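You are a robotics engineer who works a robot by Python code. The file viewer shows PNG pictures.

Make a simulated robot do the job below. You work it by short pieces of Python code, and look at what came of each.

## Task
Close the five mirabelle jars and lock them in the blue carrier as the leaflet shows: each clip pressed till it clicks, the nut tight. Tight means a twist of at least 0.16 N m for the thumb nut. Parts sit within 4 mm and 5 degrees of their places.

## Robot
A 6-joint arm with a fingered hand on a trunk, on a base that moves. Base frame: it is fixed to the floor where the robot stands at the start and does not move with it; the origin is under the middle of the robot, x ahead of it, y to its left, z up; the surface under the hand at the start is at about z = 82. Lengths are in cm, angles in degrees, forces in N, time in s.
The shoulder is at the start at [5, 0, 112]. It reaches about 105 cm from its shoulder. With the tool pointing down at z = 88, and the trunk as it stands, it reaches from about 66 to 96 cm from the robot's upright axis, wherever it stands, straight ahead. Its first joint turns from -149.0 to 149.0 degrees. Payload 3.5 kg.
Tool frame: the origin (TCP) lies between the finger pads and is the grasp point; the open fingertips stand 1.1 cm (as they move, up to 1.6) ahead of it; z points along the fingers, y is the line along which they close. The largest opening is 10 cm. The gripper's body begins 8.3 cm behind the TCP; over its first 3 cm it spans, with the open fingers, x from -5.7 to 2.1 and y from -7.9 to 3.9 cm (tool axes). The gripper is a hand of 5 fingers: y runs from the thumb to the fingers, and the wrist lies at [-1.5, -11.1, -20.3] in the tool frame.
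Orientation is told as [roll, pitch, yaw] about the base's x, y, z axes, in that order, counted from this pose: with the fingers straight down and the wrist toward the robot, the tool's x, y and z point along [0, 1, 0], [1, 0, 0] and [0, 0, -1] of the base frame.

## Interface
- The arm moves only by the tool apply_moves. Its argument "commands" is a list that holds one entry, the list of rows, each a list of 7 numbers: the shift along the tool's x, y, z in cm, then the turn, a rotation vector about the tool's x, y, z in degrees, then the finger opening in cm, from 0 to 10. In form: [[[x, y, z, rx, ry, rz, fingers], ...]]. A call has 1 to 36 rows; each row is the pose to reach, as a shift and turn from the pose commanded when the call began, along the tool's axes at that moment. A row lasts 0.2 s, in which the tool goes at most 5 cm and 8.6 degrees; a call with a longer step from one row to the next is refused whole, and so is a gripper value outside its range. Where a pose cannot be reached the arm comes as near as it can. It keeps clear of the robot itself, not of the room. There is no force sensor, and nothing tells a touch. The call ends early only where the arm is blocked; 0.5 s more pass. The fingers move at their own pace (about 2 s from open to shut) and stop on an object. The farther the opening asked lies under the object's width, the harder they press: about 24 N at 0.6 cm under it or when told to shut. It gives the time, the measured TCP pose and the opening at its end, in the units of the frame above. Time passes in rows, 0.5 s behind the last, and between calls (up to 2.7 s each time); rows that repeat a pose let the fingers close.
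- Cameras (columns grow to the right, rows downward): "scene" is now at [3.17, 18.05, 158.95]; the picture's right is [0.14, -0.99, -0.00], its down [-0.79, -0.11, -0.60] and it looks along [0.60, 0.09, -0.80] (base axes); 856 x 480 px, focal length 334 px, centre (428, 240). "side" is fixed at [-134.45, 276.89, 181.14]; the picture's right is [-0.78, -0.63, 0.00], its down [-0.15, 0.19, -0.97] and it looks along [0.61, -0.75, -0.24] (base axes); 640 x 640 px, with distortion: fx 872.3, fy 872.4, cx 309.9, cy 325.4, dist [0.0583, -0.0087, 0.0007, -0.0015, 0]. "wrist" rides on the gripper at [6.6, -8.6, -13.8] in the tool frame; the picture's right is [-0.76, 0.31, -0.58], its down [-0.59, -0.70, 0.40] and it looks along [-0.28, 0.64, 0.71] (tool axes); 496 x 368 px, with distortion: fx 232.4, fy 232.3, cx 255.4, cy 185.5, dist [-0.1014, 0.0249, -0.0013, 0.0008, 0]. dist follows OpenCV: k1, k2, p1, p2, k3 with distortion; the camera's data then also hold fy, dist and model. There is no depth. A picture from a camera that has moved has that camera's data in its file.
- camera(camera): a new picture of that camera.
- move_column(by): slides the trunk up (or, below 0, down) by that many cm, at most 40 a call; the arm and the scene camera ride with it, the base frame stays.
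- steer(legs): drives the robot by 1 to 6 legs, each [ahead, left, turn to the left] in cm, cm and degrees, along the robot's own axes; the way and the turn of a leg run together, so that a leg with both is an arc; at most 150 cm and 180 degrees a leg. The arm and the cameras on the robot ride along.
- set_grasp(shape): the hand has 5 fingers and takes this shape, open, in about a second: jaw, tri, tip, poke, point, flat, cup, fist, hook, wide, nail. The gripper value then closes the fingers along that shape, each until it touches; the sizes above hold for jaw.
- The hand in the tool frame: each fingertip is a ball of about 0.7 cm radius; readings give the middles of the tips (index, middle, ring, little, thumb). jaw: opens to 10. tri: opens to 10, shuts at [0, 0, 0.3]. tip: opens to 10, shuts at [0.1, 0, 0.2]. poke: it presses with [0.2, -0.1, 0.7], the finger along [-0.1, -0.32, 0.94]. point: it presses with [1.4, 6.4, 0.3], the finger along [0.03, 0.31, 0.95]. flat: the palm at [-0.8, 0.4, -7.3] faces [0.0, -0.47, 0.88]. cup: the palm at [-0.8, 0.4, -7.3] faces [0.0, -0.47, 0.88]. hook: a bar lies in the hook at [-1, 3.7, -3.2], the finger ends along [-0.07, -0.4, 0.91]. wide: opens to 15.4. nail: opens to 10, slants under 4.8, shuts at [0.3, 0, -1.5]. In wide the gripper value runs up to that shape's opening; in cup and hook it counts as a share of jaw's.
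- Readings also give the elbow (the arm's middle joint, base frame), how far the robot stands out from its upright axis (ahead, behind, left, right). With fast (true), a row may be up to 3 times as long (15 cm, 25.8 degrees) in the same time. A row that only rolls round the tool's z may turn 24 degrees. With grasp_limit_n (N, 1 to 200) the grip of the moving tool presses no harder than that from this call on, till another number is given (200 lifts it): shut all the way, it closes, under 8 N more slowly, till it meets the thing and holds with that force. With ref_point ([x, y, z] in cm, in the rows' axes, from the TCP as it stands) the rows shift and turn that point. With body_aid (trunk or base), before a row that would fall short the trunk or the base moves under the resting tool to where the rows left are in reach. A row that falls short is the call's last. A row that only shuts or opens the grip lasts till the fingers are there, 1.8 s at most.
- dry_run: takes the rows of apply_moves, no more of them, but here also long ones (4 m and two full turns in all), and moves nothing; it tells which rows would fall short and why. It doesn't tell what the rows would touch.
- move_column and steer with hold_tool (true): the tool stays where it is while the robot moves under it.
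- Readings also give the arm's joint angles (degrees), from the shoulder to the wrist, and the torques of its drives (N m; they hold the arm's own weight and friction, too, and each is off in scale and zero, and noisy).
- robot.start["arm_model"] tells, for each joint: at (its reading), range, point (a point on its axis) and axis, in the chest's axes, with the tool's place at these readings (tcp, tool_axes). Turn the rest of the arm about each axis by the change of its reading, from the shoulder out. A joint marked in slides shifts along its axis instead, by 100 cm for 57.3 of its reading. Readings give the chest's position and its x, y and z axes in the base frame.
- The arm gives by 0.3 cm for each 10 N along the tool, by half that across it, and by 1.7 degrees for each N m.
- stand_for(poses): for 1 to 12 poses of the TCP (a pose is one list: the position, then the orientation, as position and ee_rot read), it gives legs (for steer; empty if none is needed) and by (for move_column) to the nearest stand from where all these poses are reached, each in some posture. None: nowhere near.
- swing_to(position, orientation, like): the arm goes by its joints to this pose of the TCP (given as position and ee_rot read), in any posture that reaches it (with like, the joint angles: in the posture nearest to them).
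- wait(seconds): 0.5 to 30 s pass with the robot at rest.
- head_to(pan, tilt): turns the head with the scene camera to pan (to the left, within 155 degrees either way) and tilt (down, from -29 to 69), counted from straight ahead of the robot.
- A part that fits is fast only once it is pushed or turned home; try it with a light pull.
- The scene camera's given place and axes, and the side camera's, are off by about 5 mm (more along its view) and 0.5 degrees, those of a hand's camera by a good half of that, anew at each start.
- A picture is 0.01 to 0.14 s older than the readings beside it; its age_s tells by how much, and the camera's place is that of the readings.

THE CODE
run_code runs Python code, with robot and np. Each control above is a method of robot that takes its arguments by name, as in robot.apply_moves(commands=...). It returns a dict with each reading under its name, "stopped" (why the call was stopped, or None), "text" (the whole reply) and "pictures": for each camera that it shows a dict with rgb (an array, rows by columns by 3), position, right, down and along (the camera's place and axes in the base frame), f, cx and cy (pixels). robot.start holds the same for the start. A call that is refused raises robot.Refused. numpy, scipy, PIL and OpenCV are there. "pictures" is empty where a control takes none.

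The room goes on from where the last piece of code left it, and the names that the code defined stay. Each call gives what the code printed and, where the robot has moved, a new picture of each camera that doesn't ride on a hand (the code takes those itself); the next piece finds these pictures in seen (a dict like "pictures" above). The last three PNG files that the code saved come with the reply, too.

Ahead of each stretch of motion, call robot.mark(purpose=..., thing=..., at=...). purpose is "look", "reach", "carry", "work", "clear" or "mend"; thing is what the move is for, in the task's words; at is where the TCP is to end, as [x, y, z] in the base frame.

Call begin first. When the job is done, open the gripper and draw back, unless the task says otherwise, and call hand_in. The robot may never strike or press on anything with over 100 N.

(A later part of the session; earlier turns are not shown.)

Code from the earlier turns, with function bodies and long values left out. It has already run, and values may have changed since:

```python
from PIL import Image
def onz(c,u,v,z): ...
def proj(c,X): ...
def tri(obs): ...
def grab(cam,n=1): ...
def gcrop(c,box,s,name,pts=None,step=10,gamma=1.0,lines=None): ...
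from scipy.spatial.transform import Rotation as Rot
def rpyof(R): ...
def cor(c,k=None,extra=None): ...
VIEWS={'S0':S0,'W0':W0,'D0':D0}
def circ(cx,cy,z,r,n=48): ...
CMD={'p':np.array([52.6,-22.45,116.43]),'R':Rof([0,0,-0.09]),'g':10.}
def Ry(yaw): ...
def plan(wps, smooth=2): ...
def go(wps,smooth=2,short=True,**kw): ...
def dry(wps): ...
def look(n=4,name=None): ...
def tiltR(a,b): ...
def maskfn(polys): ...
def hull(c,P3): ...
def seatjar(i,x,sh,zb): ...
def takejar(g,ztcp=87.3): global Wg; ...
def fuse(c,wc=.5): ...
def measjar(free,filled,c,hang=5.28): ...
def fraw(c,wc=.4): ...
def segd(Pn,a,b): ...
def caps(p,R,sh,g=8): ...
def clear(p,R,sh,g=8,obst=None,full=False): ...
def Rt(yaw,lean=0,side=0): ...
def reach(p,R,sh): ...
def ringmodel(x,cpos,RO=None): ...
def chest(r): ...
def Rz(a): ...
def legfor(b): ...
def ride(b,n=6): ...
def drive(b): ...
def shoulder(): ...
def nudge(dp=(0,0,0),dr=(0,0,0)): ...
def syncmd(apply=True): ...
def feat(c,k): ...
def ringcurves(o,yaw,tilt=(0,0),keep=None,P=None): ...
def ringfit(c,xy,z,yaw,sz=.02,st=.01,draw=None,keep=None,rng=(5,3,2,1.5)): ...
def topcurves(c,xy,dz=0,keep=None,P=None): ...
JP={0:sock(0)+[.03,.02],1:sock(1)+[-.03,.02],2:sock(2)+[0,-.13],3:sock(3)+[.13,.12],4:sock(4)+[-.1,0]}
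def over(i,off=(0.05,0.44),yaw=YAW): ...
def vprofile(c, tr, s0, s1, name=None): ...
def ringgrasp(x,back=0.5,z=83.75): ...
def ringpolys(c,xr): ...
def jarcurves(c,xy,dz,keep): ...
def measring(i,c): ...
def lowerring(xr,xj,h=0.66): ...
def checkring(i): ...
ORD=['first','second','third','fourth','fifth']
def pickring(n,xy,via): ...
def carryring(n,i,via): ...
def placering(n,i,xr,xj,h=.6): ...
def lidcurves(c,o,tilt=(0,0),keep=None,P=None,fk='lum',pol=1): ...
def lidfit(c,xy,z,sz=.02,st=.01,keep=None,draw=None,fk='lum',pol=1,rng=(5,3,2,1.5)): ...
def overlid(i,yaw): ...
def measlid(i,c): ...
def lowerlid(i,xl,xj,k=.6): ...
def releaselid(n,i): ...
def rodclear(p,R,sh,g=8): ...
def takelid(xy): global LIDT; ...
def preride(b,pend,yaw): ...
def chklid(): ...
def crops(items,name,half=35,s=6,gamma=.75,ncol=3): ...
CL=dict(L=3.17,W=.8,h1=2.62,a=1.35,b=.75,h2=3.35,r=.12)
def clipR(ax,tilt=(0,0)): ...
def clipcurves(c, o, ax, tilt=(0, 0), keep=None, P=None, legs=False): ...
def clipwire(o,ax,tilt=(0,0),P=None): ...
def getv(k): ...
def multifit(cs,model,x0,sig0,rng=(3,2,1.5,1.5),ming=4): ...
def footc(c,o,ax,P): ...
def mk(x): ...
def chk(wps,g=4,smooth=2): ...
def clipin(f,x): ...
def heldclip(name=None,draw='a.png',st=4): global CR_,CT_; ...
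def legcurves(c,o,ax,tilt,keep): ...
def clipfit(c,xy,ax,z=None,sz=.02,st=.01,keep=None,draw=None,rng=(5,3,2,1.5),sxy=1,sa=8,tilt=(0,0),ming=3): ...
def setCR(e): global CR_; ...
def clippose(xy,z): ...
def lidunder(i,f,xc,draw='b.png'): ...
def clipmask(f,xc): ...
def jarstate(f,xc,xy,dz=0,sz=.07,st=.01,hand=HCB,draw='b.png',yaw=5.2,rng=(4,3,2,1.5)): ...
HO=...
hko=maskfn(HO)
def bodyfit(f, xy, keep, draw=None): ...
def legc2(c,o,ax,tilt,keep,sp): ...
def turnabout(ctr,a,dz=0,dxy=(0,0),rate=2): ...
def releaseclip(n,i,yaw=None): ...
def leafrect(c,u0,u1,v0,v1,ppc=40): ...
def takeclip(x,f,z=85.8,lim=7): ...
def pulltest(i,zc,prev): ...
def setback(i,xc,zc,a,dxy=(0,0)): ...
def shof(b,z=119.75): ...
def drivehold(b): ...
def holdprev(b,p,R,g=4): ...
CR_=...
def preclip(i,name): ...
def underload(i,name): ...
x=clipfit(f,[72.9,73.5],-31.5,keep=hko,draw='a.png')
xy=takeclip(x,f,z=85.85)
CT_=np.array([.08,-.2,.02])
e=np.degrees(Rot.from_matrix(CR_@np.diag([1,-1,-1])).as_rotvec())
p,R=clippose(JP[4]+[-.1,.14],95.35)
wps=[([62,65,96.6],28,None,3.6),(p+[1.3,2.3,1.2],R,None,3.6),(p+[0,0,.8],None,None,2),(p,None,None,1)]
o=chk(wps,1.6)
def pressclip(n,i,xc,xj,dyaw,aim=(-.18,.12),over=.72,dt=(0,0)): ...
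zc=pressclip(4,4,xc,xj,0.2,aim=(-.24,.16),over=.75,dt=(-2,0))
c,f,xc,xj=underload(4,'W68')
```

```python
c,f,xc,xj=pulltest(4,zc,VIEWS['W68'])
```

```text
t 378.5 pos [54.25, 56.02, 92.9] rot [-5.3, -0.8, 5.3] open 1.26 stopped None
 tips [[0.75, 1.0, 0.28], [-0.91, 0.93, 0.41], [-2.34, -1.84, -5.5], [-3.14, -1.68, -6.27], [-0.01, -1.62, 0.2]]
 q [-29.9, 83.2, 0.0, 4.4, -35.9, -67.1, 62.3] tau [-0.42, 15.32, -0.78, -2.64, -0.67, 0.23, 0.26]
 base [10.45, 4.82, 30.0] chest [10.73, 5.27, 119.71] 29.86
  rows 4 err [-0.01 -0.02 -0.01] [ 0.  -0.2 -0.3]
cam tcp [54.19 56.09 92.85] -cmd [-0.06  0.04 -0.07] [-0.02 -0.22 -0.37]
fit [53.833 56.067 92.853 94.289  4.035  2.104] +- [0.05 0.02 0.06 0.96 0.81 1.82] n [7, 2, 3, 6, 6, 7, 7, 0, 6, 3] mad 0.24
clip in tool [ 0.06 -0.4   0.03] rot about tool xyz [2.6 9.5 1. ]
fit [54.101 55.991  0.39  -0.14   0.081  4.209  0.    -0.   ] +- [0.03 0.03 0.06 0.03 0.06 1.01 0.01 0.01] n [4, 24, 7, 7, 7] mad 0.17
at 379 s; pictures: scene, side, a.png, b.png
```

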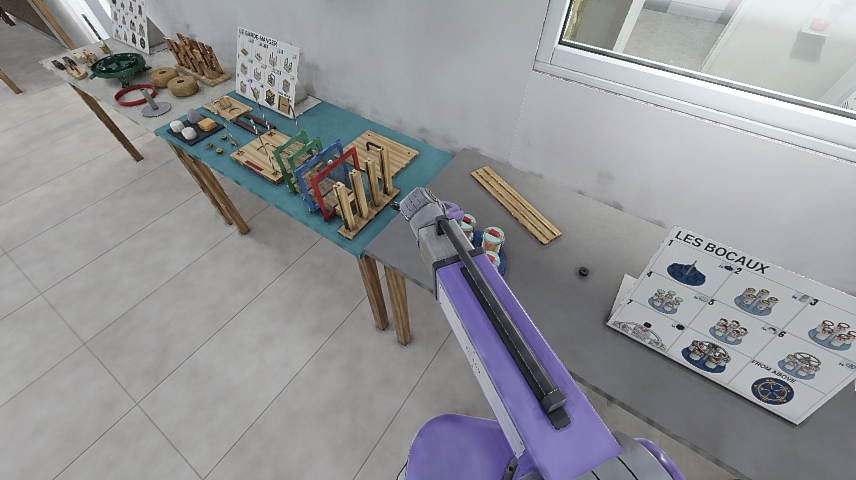

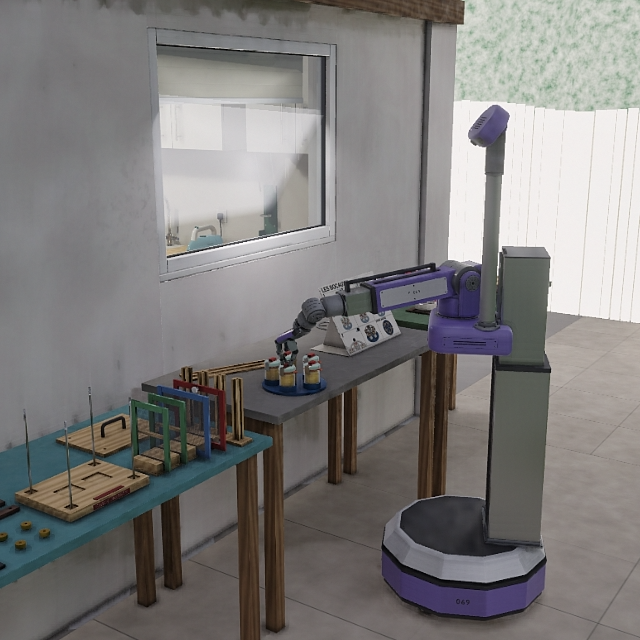

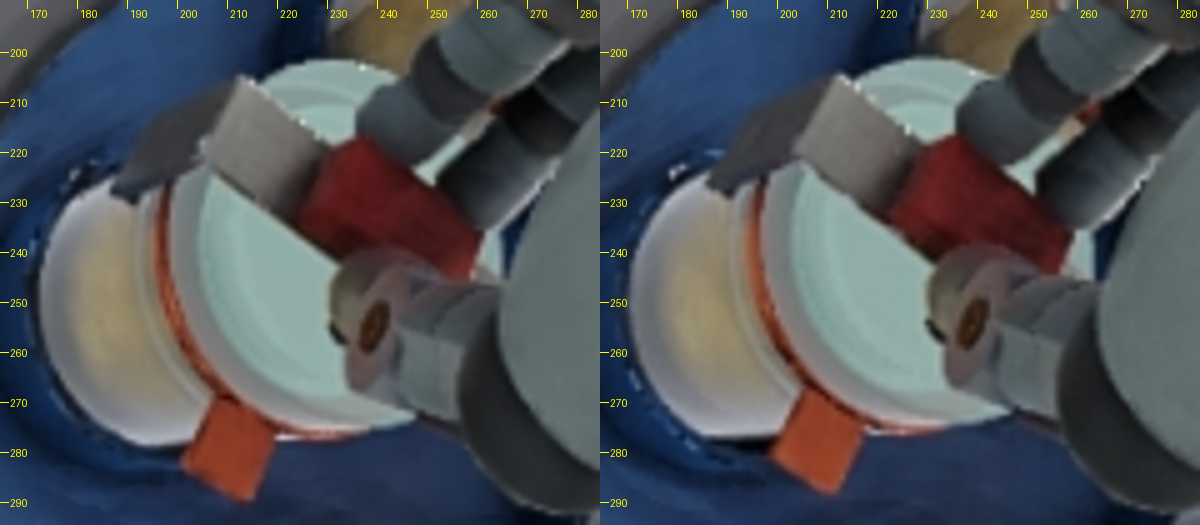

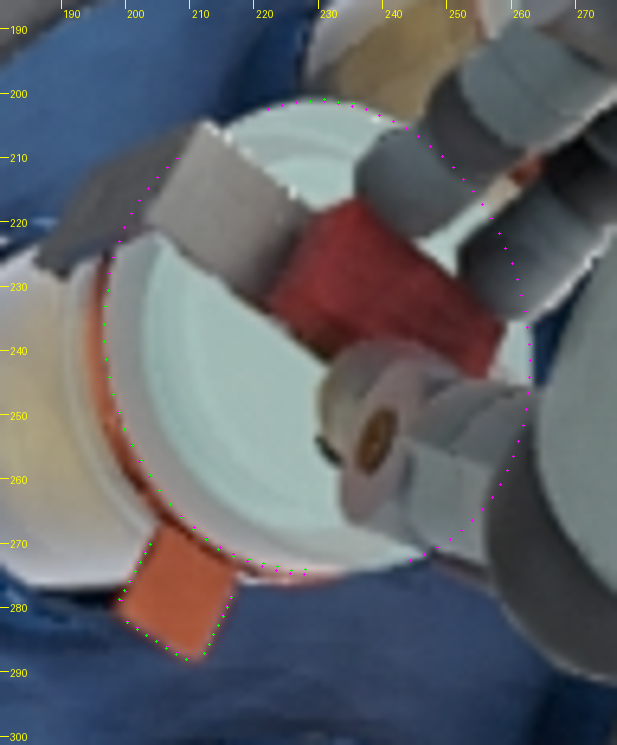

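```python
c,f,xc,xj=setback(4,xc,zc,.5,(-.08,0))
```

```text
t 379.6 pos [54.2, 56.05, 92.57] rot [-5.3, -0.7, 5.8] open 1.08 stopped None
 tips [[0.9, 1.05, 0.32], [-0.88, 0.98, 0.3], [-2.34, -1.84, -5.5], [-3.14, -1.68, -6.27], [0.02, -1.64, 0.35]]
 q [-29.8, 82.9, 0.0, 4.4, -35.9, -66.6, 62.0] tau [0.06, 11.52, -0.6, -3.28, 0.02, -0.2, 0.15]
 base [10.45, 4.82, 30.0] chest [10.71, 5.24, 119.73] 29.87
  rows 3 err [0.02 0.   0.13] [ 0.  -0.1 -0.3]
cam tcp [54.19 56.23 92.63] -cmd [0.01 0.18 0.19] [-0.14 -0.16 -0.32]
fit [53.757 56.119 92.487 94.895  3.51   1.954] +- [0.05 0.02 0.06 1.16 0.78 1.72] n [7, 3, 3, 2, 7, 7, 7, 0, 7, 3] mad 0.19
clip in tool [ 0.08 -0.42  0.02] rot about tool xyz [2.4 9.  0.9]
fit [54.031 56.035  0.025 -0.13   0.074  5.896  0.    -0.   ] +- [0.03 0.03 0.06 0.03 0.06 1.02 0.01 0.01] n [8, 24, 7, 7, 7] mad 0.17
at 380 s; pictures: scene, side, b.png
```

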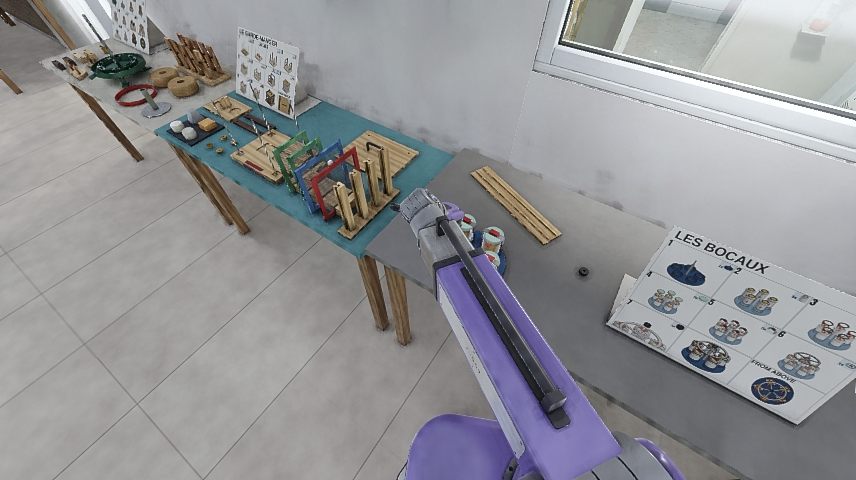

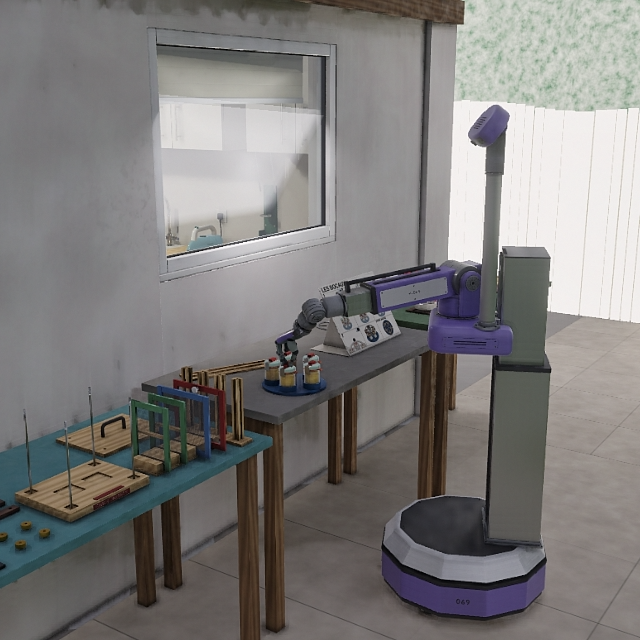

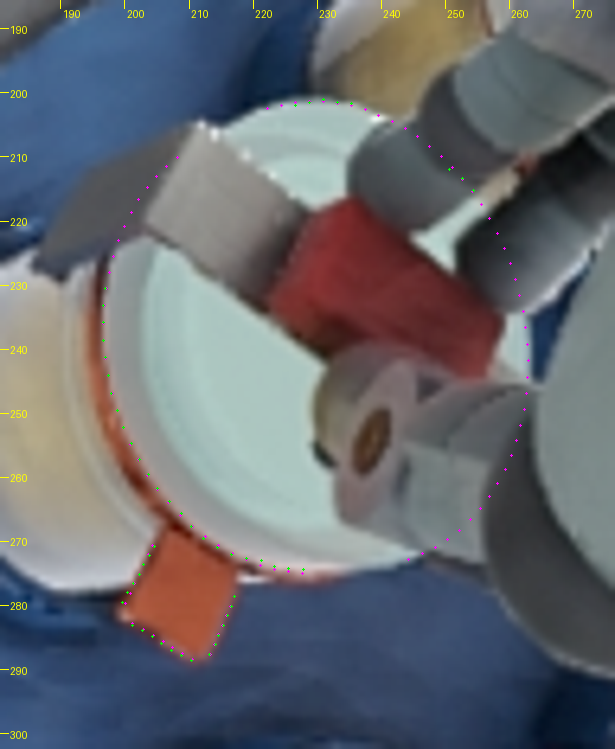

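```python
c,f,xc,xj=releaseclip(4,4,yaw=4)
Image.fromarray(c['rgb']).resize((992,736),Image.BICUBIC).save('c.png')
```

```text
t 381.5 pos [54.29, 56.03, 92.5] rot [-5.3, -0.8, 5.8] open 3.54 stopped None
  rows 1 err [ 0.11 -0.02  0.06] [ 0.  -0.2 -0.3]
t 382.5 pos [54.2, 56.04, 95.29] rot [0.0, 0.0, 3.7] open 3.54 stopped None
  rows 3 err [ 0.02 -0.01  0.09] [ 0.   0.  -0.3]
cam tcp [54.18 56.1  95.2 ] -cmd [0.01 0.05 0.  ] [-0.03 -0.07 -0.24]
Traceback (most recent call last):
  File "code169", line 2, in <module>
    c,f,xc,xj=releaseclip(4,4,yaw=4)
              ~~~~~~~~~~~^^^^^^^^^^^
  File "code133", line 6, in releaseclip
    xc=clipfit(f,JP[i],94.35,z=92.35,sz=.1,st=3,keep=hko,rng=(4,3,2,1.5),sxy=.3,draw='a.png'); xj=jarstate(f,xc,JP[i],hand=HO); print('JP',JP[i]); return c,f,xc,xj
  File "code117", line 11, in clipfit
    return edgefit(c,lambda x:clipcurves(c,x[:3],x[3],x[4:6],keep)+legcurves(c,x[:3],x[3],x[4:6],keep),[*xy,z,ax,*tilt],[sxy,sxy,sz,sa,st,st],rng=rng,draw=draw,ming=ming)
  File "code26", line 23, in edgefit
    sol=least_squares(f,x,x_scale=sig0); x=sol.x
ValueError: operands could not be broadcast together with shapes (75,) (65,)
at 383 s; pictures: scene, side
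```

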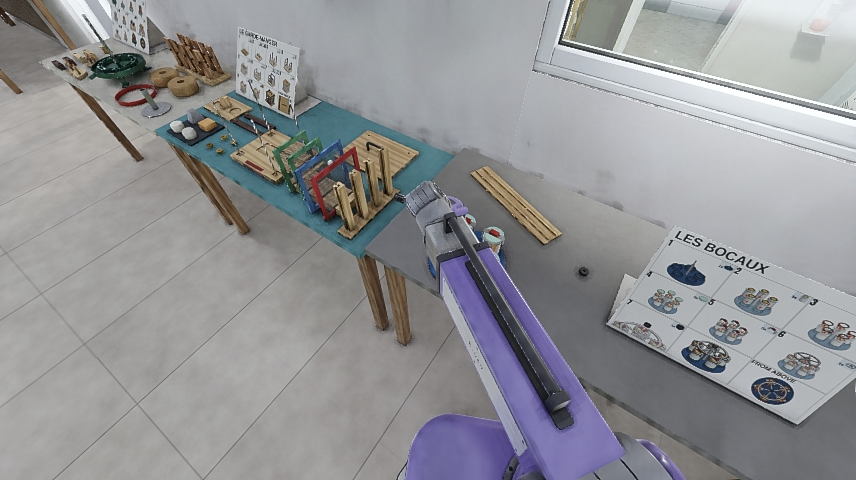

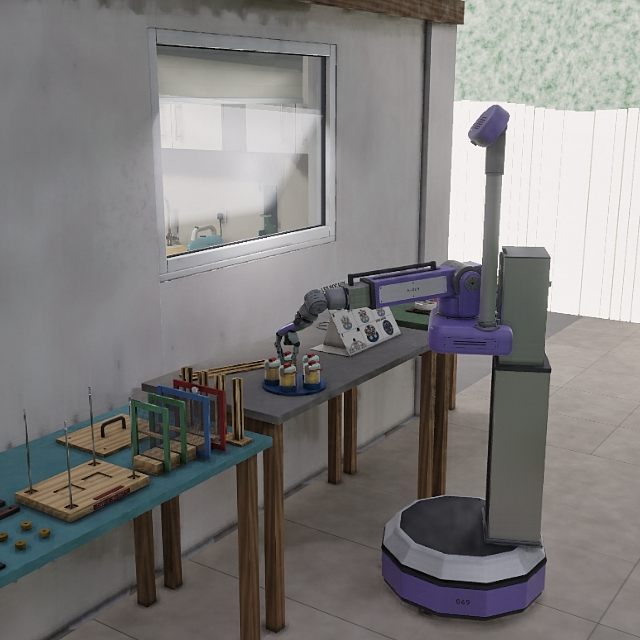

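```python
c=VIEWS['CL4']; f=fuse(c)
gcrop(f,(160,195,280,300),7.5,'a.png',lines=[proj(f,clipwire([*JP[4],92.45],95.5))],gamma=.8)
Image.fromarray(c['rgb']).resize((992,736),Image.BICUBIC).save('c.png')
```

```text
at 383 s; pictures: a.png, c.png
```

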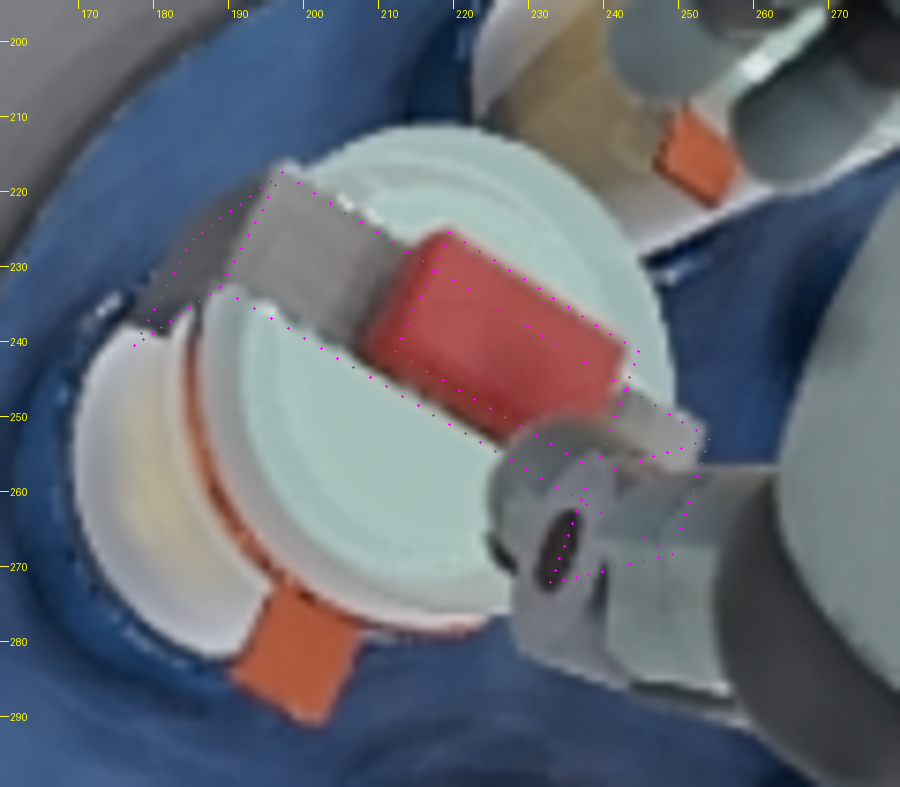

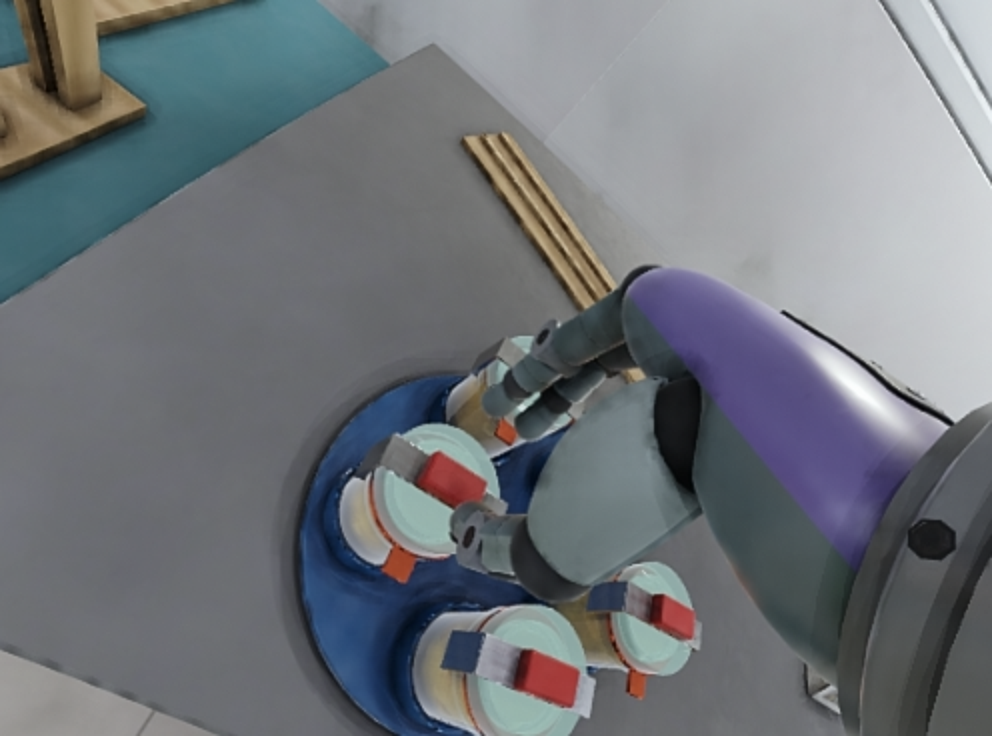

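```python
def legcurves(c,o,ax,tilt,keep):
    P=CL; R=clipR(ax,tilt); o=np.array(o,float); cam=R.T@(np.array(c['position'])-o); T=lambda X:o+np.array(X,float)@R.T; dh=P['h2']-P['h1']
    if abs(cam[0])<4: keep=lambda uv:np.zeros(len(uv),bool)
    sg=np.sign(cam[0]); sv=np.sign(cam[1]); L,W=P['L'],P['W']; ctr=T([sg*L,0,-2.3]); z=np.linspace(-dh-.35,-P['h2']+.4,10); v=np.linspace(-W+.2,W-.2,7)
    return [(T(np.stack([0*z+sg*L,0*z-sv*W,z],1)),'lum',0,ctr,keep),(T(np.stack([0*v+sg*L,v,0*v-P['h2']+.03],1)),'lum',0,ctr,keep)]
for i,kp in((4,hko),(0,None),(1,None)):
    xc=clipfit(f,JP[i],95.5,z=92.45,sz=.1,st=2,sa=3,keep=kp,rng=(3,2,1.5),sxy=.2); xj=jarstate(f,xc,JP[i],hand=HO,draw=None)
gcrop(VIEWS['W54'],(180,58,288,172),7,'a.png',gamma=.9)
c15=getv('W15'); uv=proj(c15,[97,-27,82.5])[0]; print(uv); gcrop(c15,(max(0,uv[0]-60),max(0,uv[1]-50),uv[0]+60,uv[1]+50),7,'b.png')
Image.fromarray(VIEWS['S0']['rgb']).resize((1284,720),Image.BICUBIC).save('c.png')
```

```text
fit [53.939 56.084 92.556 95.714  2.268 -0.062] +- [0.04 0.03 0.07 0.61 0.65 1.3 ] n [7, 5, 9, 12, 7, 7, 11, 2, 8, 5] mad 0.22
fit [54.146 56.013  0.04  -0.133  0.078  5.687  0.    -0.   ] +- [0.03 0.03 0.05 0.03 0.06 1.02 0.01 0.01] n [23, 24, 7, 7, 7] mad 0.2
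fit [49.284 48.484 92.545 96.63   0.36  -0.933] +- [0.02 0.05 0.06 0.36 0.49 0.73] n [7, 7, 12, 12, 9, 7, 6, 7, 9, 7] mad 0.15
fit [49.422 48.18   0.029 -0.     0.1    5.2   -0.    -0.   ] +- [0.03 0.05 0.06 0.06 0.06 5.   0.01 0.01] n [12, 11, 0, 0, 0] mad 0.09
fit [55.151 41.565 92.506 95.565 -0.046 -1.294] +- [0.04 0.08 0.07 0.59 0.57 1.13] n [7, 7, 12, 12, 10, 6, 7, 7, 10, 7] mad 0.14
fit [55.397 41.259  0.061 -0.116  0.086  6.426 -0.    -0.   ] +- [0.03 0.07 0.06 0.03 0.06 1.16 0.01 0.01] n [27, 16, 7, 7, 7] mad 0.24
[173.506  60.923]
at 383 s; pictures: a.png, b.png, c.png
```

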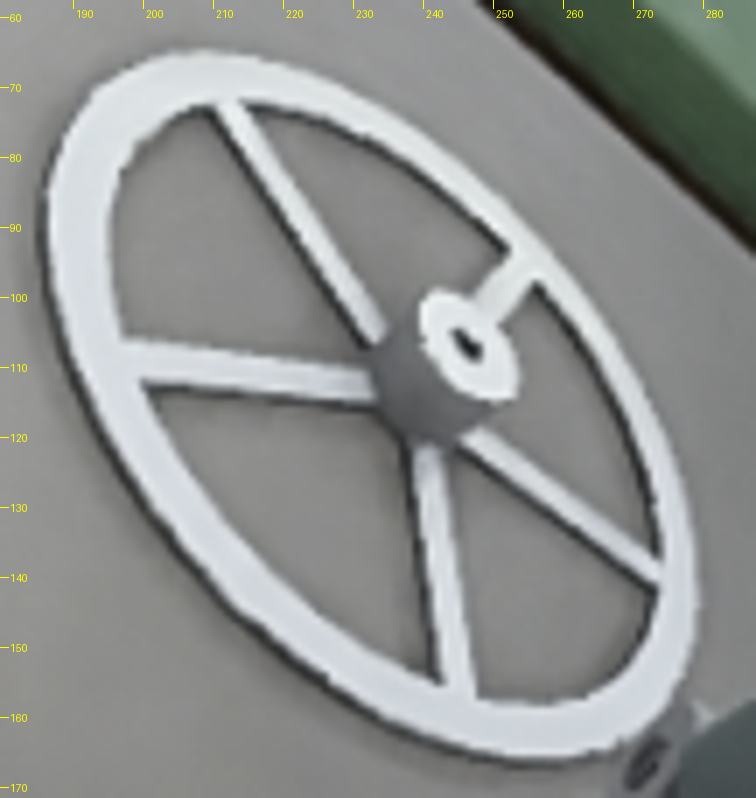

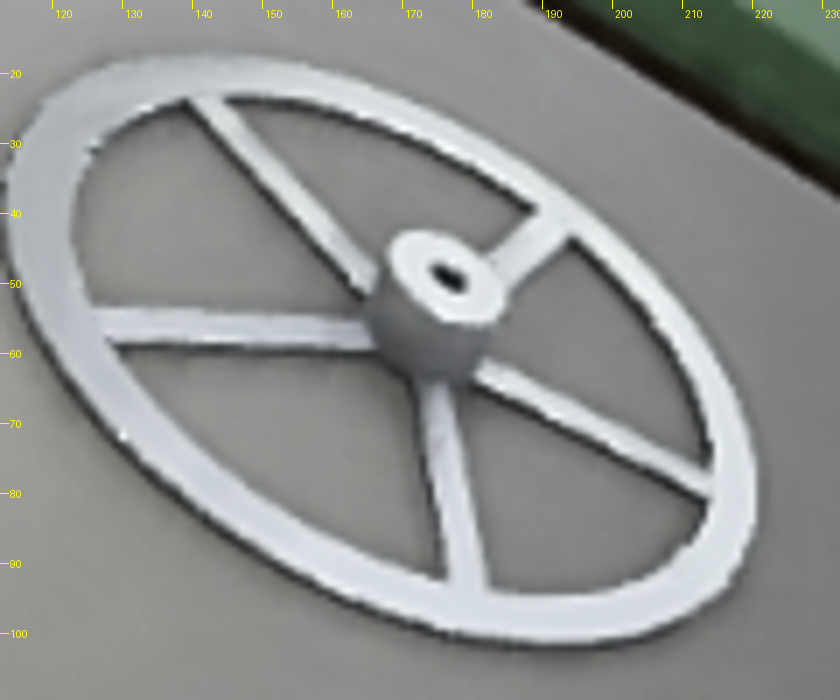

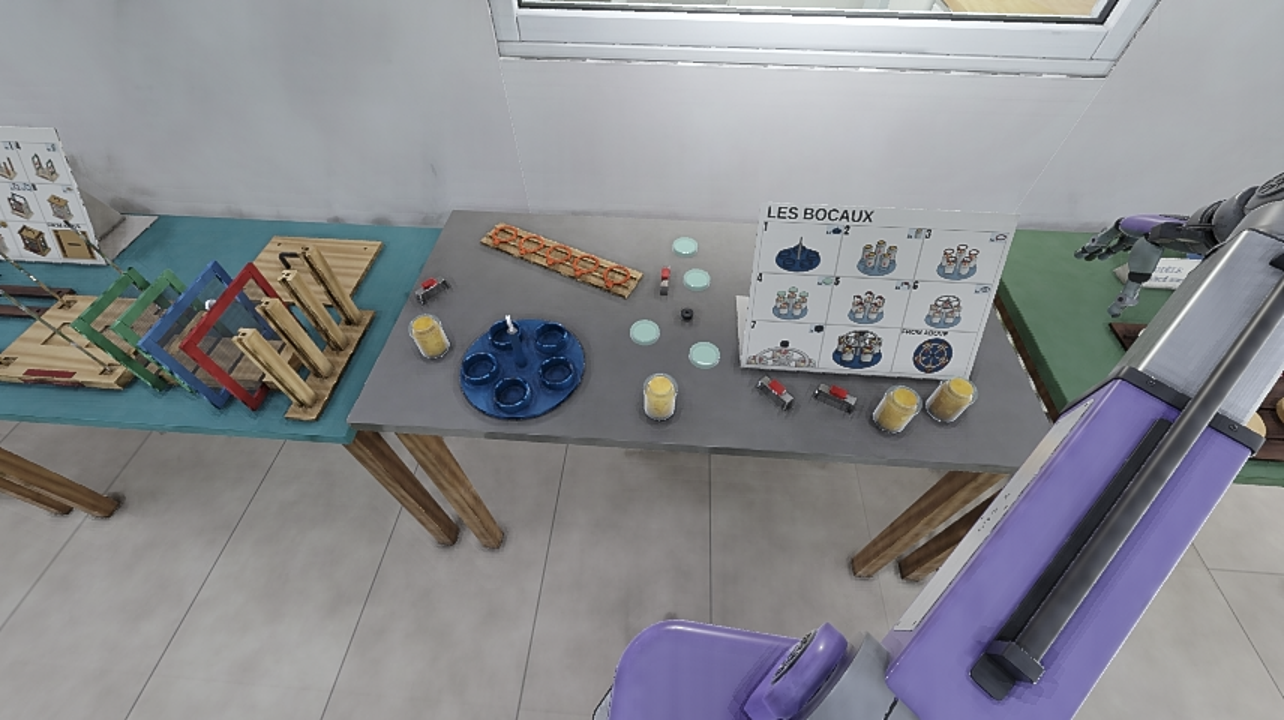

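```python
WH=dict(RO=8.2,RI=7.0,T=.4,w=.4,RH=1.25,HH=2.3,rh=.4,TS=.4)
def wheelcurves(c,o,ang,tilt=(0,0),keep=None,P=None,hub=True,pol=1):
    # o: centre of the underside
    P=P or WH; R=tiltR(*tilt)@Rz(ang); o=np.array(o,float); T=lambda X:o+np.array(X,float)@R.T
    hm=maskfn([hull(c,T(np.vstack([circ(0,0,0,P['RH']+.15,24),circ(0,0,P['HH']+.1,P['RH']+.15,24)])))]) if 'dist' in c else (lambda uv:np.ones(len(uv),bool))
    kp=(lambda uv:hm(uv)&keep(uv)) if keep else hm
    out=[(T(circ(0,0,P['T'],P['RO'],70)),'lum',pol,T([0,0,P['T']]),kp)]
    for k in range(5):
        a=np.radians(np.linspace(7,65,10)+72*k); out.append((T(np.stack([P['RI']*np.cos(a),P['RI']*np.sin(a),0*a+P['T']],1)),'lum',-pol,T([0,0,P['T']]),kp))
        for sg in(1,-1):
            u=np.linspace(2,6.4,8); Q=Rz(72*k); out.append((T(np.stack([u,0*u+sg*P['w'],0*u+P['TS']],1)@Q.T),'lum',pol,T(Q@[4,0,P['TS']]),kp))
    if hub:
        out.append((T(circ(0,0,P['HH'],P['RH'],30)),'lum',1,T([0,0,P['HH']]),keep)); out.append((T(circ(0,0,P['HH'],P['rh'],14)),'lum',-1,T([0,0,P['HH']]),keep))
    return out
f54=getv('W54'); f15=getv('W15'); f61=getv('W61')
pp=[onz(f54,u,v,82.4) for u,v in((211,71.5),(196.5,109),(245,156.5),(274,140),(255,95.5))]; ctr=np.mean(pp,0); print(ctr,[round(np.degrees(np.arctan2(*(p-ctr)[1::-1]))%72,1) for p in pp],[round(np.linalg.norm(p-ctr),2) for p in pp])
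print(tri([(f54,246.5,106.7),(f15,176.3,49)]))
```

```text
[ 97.41  -27.355  82.4  ] [np.float64(40.5), np.float64(40.7), np.float64(40.1), np.float64(40.5), np.float64(39.3)] [np.float64(7.09), np.float64(7.19), np.float64(6.96), np.float64(7.1), np.float64(7.1)]
(array([ 97.299, -27.785,  83.922]), [array([ 0.3, -0.5]), array([-0.2,  0.5])])
at 383 s; pictures: none, as the robot has not moved
```

```python
cs=[f54,f15]
def mk(x):
    P=dict(zip('RO RI T w RH HH rh'.split(),x[:7])); P['TS']=P['T']
    return [wheelcurves(c,np.r_[x[7:9],82.03]+d,x[9],P=P) for c,d in zip(cs,(0,x[10:13]))]
xw=multifit(cs,mk,[8.25,7.1,.37,.4,1.25,2.1,.35,97.4,-27.35,40.3,0,0,0],[.3,.3,.03,.1,.2,.4,.1,.5,.5,3,.15,.15,.05],rng=(4,3,2,1.5))
WH.update(dict(zip('RO RI T w RH HH rh'.split(),xw[:7]))); WH['TS']=WH['T']
gcrop(f54,(180,58,288,172),7,'a.png',gamma=.9,lines=[proj(f54,np.vstack([m[0] for m in mk(xw)[0]])),proj(f54,circ(*xw[7:9],82.03,WH['RO'],80)),proj(f54,circ(*xw[7:9],82.03+WH['T'],WH['RH'],30))])
for k in ('S3','S4','S5','S6','S7'): print(k,VIEWS[k]['position'],VIEWS[k]['along'])
gcrop(VIEWS['S5'],(520,60,856,330),3.6,'b.png',step=20)
gcrop(VIEWS['S3'],(520,60,856,330),3.6,'c.png',step=20)
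```

```text
[  8.191   7.013   0.366   0.413   1.276   1.993   0.355  97.353 -27.437  40.1    -0.114  -0.242   0.063] 
+- [0.02 0.02 0.03 0.01 0.02 0.03 0.03 0.02 0.04 0.15 0.02 0.05 0.04] mad 0.15
S3 [ 29.65  61.06 166.67] [ 0.541 -0.266 -0.798]
S4 [ 14.52  10.5  166.67] [ 0.499  0.338 -0.798]
S5 [ 14.39  10.49 166.68] [ 0.499  0.339 -0.798]
S6 [ -7.78  30.77 166.67] [ 0.556  0.234 -0.798]
S7 [ -7.77  30.58 166.69] [ 0.556  0.234 -0.798]
at 383 s; pictures: a.png, b.png, c.png
```

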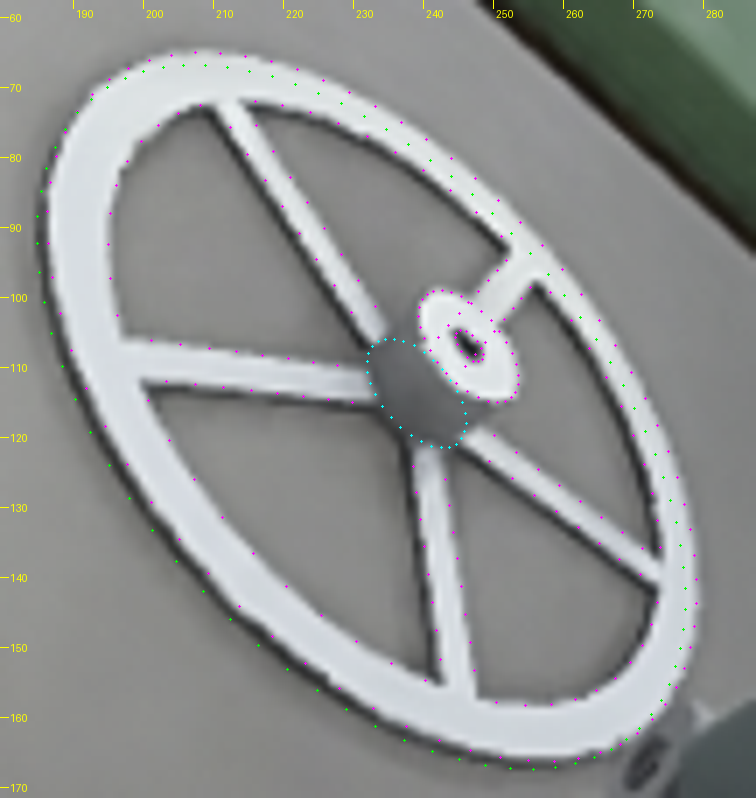

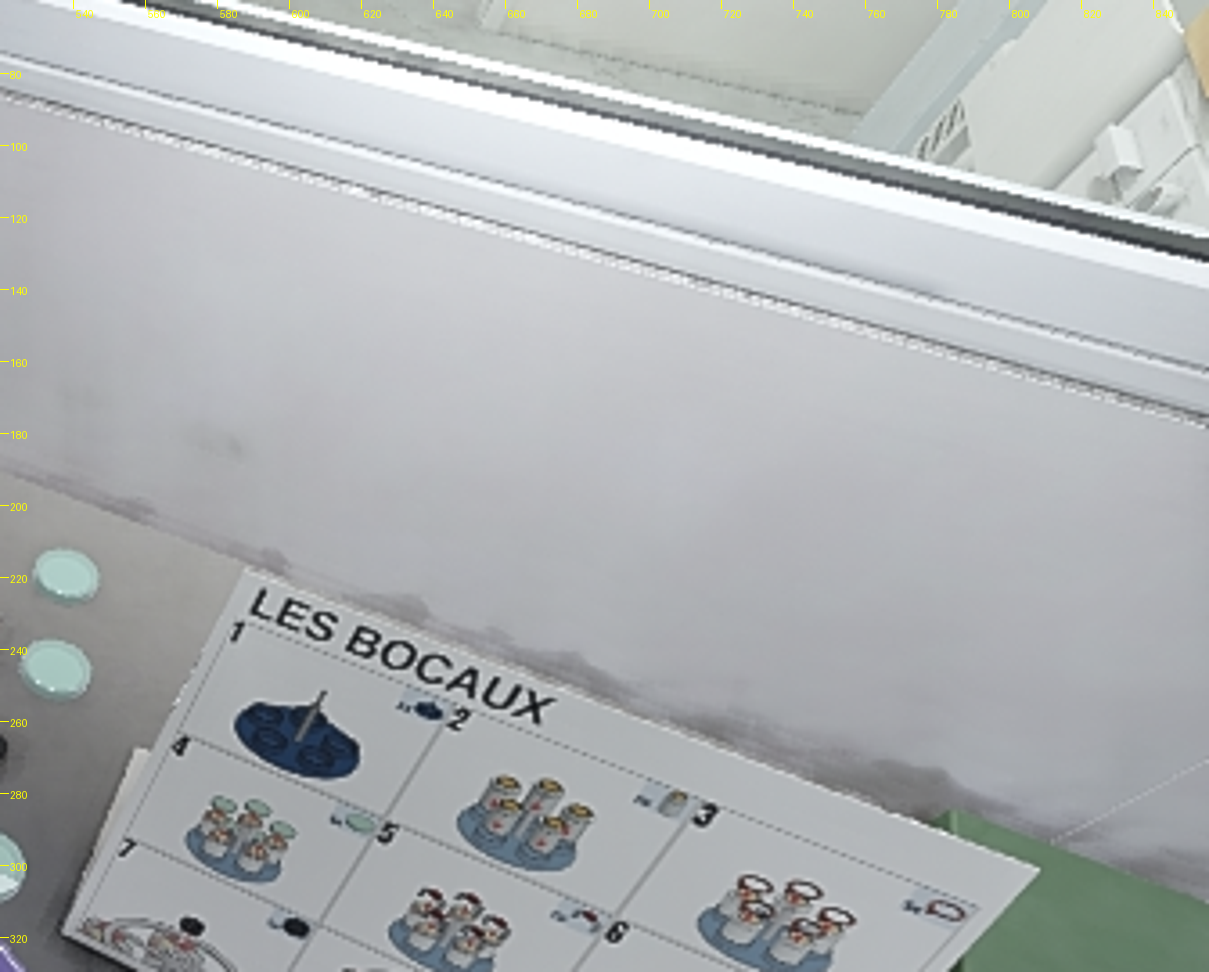

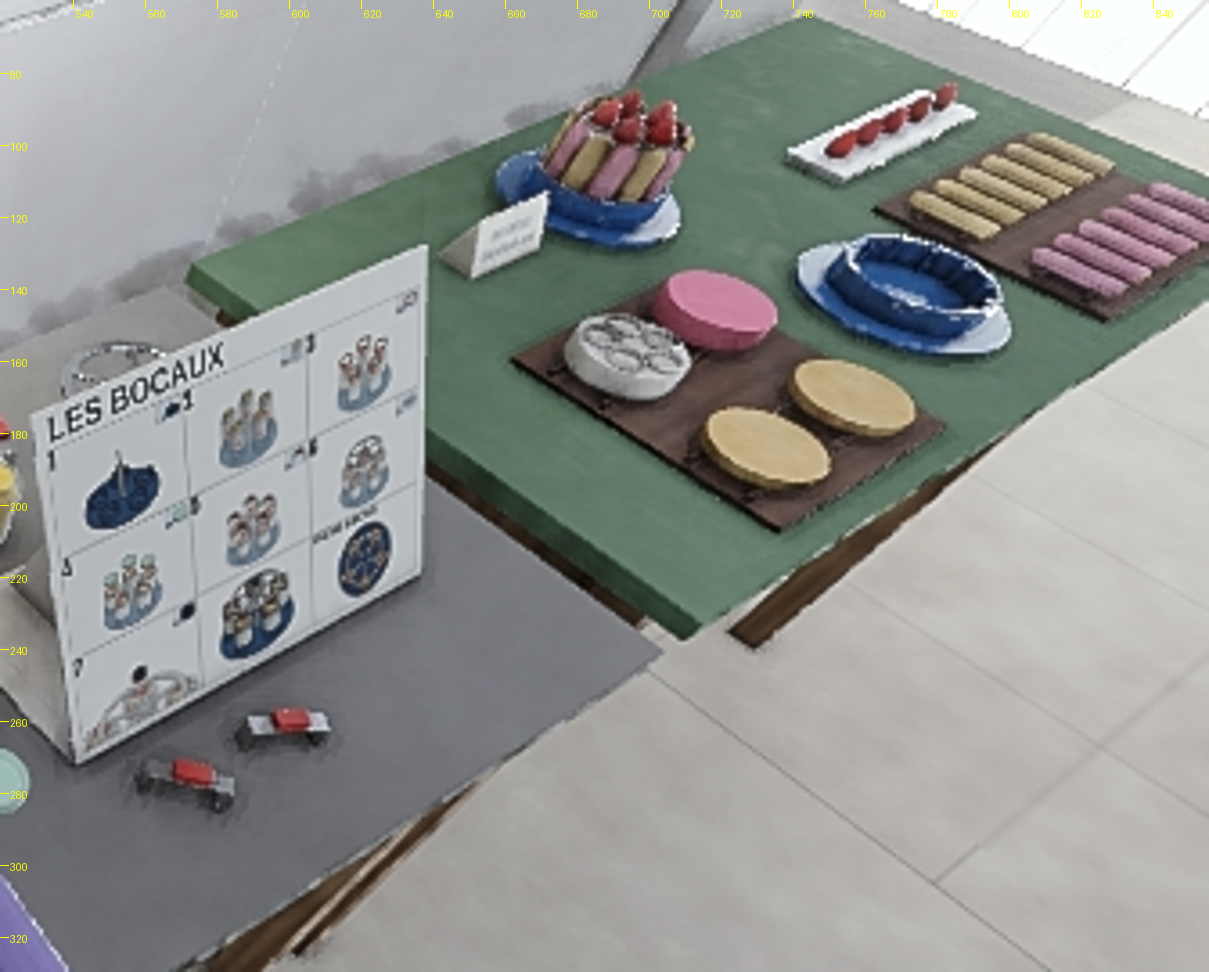

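```python
print([(j.get('range'),j.get('at')) for j in robot.start['arm_model']['joints']] if 'joints' in robot.start['arm_model'] else str(robot.start['arm_model'])[:1500])
s3=cor(VIEWS['S3']); s7=cor(VIEWS['S7'])
print('green corner',tri([(s3,711.5,232),(s7,833,385)]))
PW=np.array([97.35,-27.5,83.75]); sh=shoulder()
for bR in ([14,-55,0],[14,-58,0],[15,-52,0]):
    sR=shof(bR); print(bR,[(y,clear(PW,Ry(y),sR,5)[0].item(),clear(PW,Ry(y),sR,5)[1],round(reach(PW,Ry(y),sR)[0].item(),1)) for y in (55,62,70,78)])
bR=[14,-56,0]; p0,y0=preride(bR,[88,-33,114.5],25); print(p0,y0,legfor(bR))
wps=[([54.3,56.5,100],10,5,3),(p0,y0,None,4.6)]; o=chk(wps,5); dry(wps)
seq=plan(wps); save=dict(CMD); CMD['p'],CMD['R']=seq[-1][0],seq[-1][1]
for p,R,s in ride(bR,9): print('   ',p.round(1),round(rpyof(R)[2]),s.round(1),clear(p,R,s,5))
CMD.update(save)
```

```text
{'at': [39.41, 104.65, 0.0, 10.48, 23.22, -75.65, -39.34], 'range': [[-147.0, 147.0], [38.0, 138.0], [0.0, 0.0], [0.0, 19.0], [-164.0, 164.0], [-115.0, 115.0], [-172.0, 172.0]], 'point': [[4.94, 0.03, -12.97], [4.93, 0.03, 0.03], [31.83, -22.08, 9.17], [46.99, -34.54, 14.31], [46.99, -34.54, 14.31], [54.47, -40.68, 16.85], [58.38, -40.68, 11.66]], 'axis': [[0.0006, -0.0003, -1.0], [-0.6349, -0.7726, -0.0002], [0.0, 0.0, 0.0], [0.7473, -0.6142, 0.2536], [0.7473, -0.6142, 0.2536], [-0.5061, -0.7735, -0.3816], [0.6023, -0.0003, -0.7983]], 'slides': [False, False, False, True, False, False, False], 'tcp': [65.6, -39.19, -3.44], 'tool_axes': [[0.0001, 1.0, -0.0003], [1.0, -0.0001, 0.0006], [0.0006, -0.0003, -1.0]]}
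green corner (array([ 50.466, -51.146,  81.904]), [array([-0.9,  1.8]), array([ 3.1, -1.1])])
[14, -55, 0] [(55, 2.6, 'fore', 76.9), (62, 3.3, 'fore', 78.0), (70, 3.9, 'fore', 79.3), (78, 4.3, 'fore', 80.8)]
[14, -58, 0] [(55, 3.0, 'fore', 77.6), (62, 3.8, 'fore', 78.7), (70, 4.4, 'fore', 80.0), (78, 4.9, 'fore', 81.4)]
[15, -52, 0] [(55, 2.2, 'fore', 75.3), (62, 2.8, 'fore', 76.4), (70, 3.4, 'fore', 77.8), (78, 3.8, 'fore', 79.2)]
[ 63.428  62.036 114.5  ] 54.86711362386363 [-12.746416929754956, -60.70444301317108, -29.867113623863627]
rows 10 leaf (np.float64(39.6), 'wall_palm') rod (np.float64(4.0), 'curl') L 53.8 63.7 q5 67.1
10 every row is in reach
fingertips at the last pose, as now bent (base frame): [[64.2, 64.6, 114.1], [65.6, 63.6, 114.2], [64.4, 59.4, 118.6], [65.2, 58.9, 119.4], [62.0, 59.9, 114.2]]
    [ 63.4  62.  114.5] 55 [ 15.    7.7 119.7] (np.float64(39.6), 'wall_palm')
    [ 69.2  51.  114.5] 51 [ 17.4  -0.  119.7] (np.float64(34.5), 'upper')
    [ 74.2  39.7 114.5] 47 [ 19.2  -7.9 119.7] (np.float64(27.9), 'curl')
    [ 78.4  28.  114.5] 44 [ 20.4 -15.8 119.7] (np.float64(16.5), 'thumb')
    [ 81.9  16.1 114.5] 40 [ 21.2 -23.9 119.7] (np.float64(6.5), 'thumb')
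    [ 84.7   4.  114.5] 36 [ 21.4 -31.9 119.7] (np.float64(5.5), 'thumb')
    [ 86.6  -8.2 114.5] 32 [ 21.1 -40.  119.7] (np.float64(6.0), 'thumb')
    [ 87.7 -20.6 114.5] 29 [ 20.3 -48.  119.7] (np.float64(6.2), 'thumb')
    [ 88.  -33.  114.5] 25 [ 19.  -56.  119.7] (np.float64(6.0), 'thumb')
at 383 s; pictures: scene, side
```

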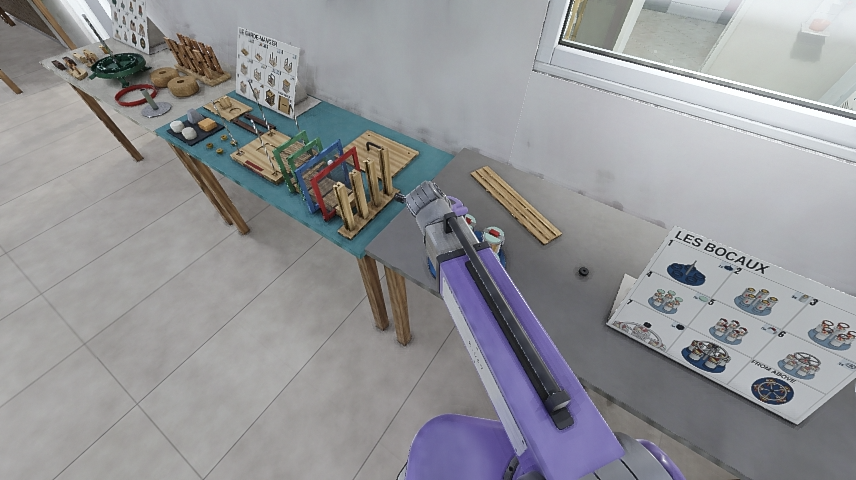

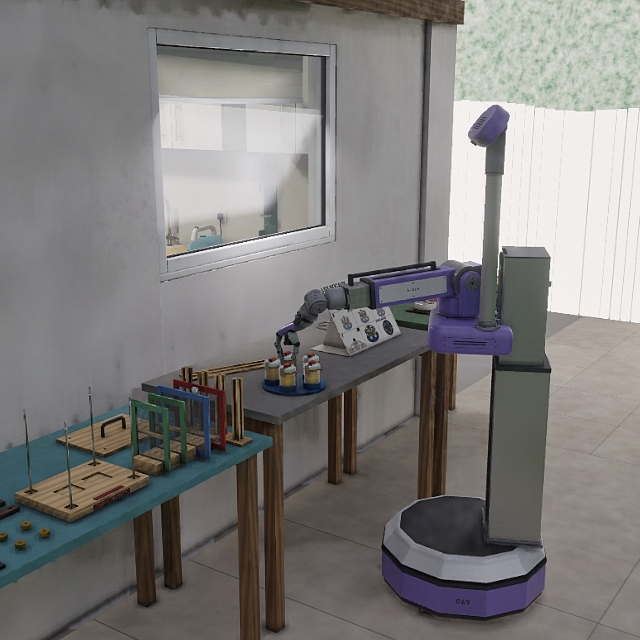

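```python
robot.mark(purpose='reach',thing='wheel',at=[97.35,-27.5,83.75])
r=go(wps)
r=drive(bR); sh=shoulder(); print(sh)
c=look(3,'W70'); f=fuse(c)
Image.fromarray(c['rgb']).resize((992,736),Image.BICUBIC).save('c.png')
s=cor(grab('scene',4)); VIEWS['S8']=s
gcrop(s,(200,100,560,400),3,'b.png',step=20,lines=[proj(s,[[77.8,8.9,108.3],[80.05,-32.7,108.7],[65.5,-33.8,82.3],[62.7,7.9,82.3]]),proj(s,circ(97.35,-27.5,82.4,8.2))])
```

```text
t 384.9 pos [63.66, 62.01, 114.42] rot [-0.1, 0.2, 54.8] open 4.94 stopped None
  rows 10 err [ 0.23 -0.03 -0.08] [-0.2  0.  -0.1]
t 388.5 pos [88.5, -33.61, 114.42] rot [0.1, 0.1, 24.4] open 4.94 stopped None
 tips [[1.0, 3.19, 0.4], [-0.9, 3.22, 0.25], [-2.23, -1.62, -4.14], [-3.38, -1.57, -4.9], [-0.08, -3.2, 0.23]]
 q [-15.8, 103.6, 0.0, 9.1, 5.9, -67.2, -9.4] tau [-0.08, 15.34, -0.88, 7.49, 0.46, 0.47, 0.22]
 base [13.93, -56.44, -0.4] chest [14.17, -56.11, 119.73] -0.36
 leg [-12.8 -60.7 -29.9] cmd [ 88.28 -33.56 114.5 ] [ 0.   0.  24.6]
sync: dp [ 0.2  -0.01 -0.11] dR [ 0.1   0.09 -0.23] 10
[ 19.17  -56.141 119.73 ]
cam tcp [ 88.42 -33.51 114.39] -cmd [-0.06  0.06  0.01] [-0.2   0.14  0.04]
at 388 s; pictures: scene, side, c.png, b.png
```

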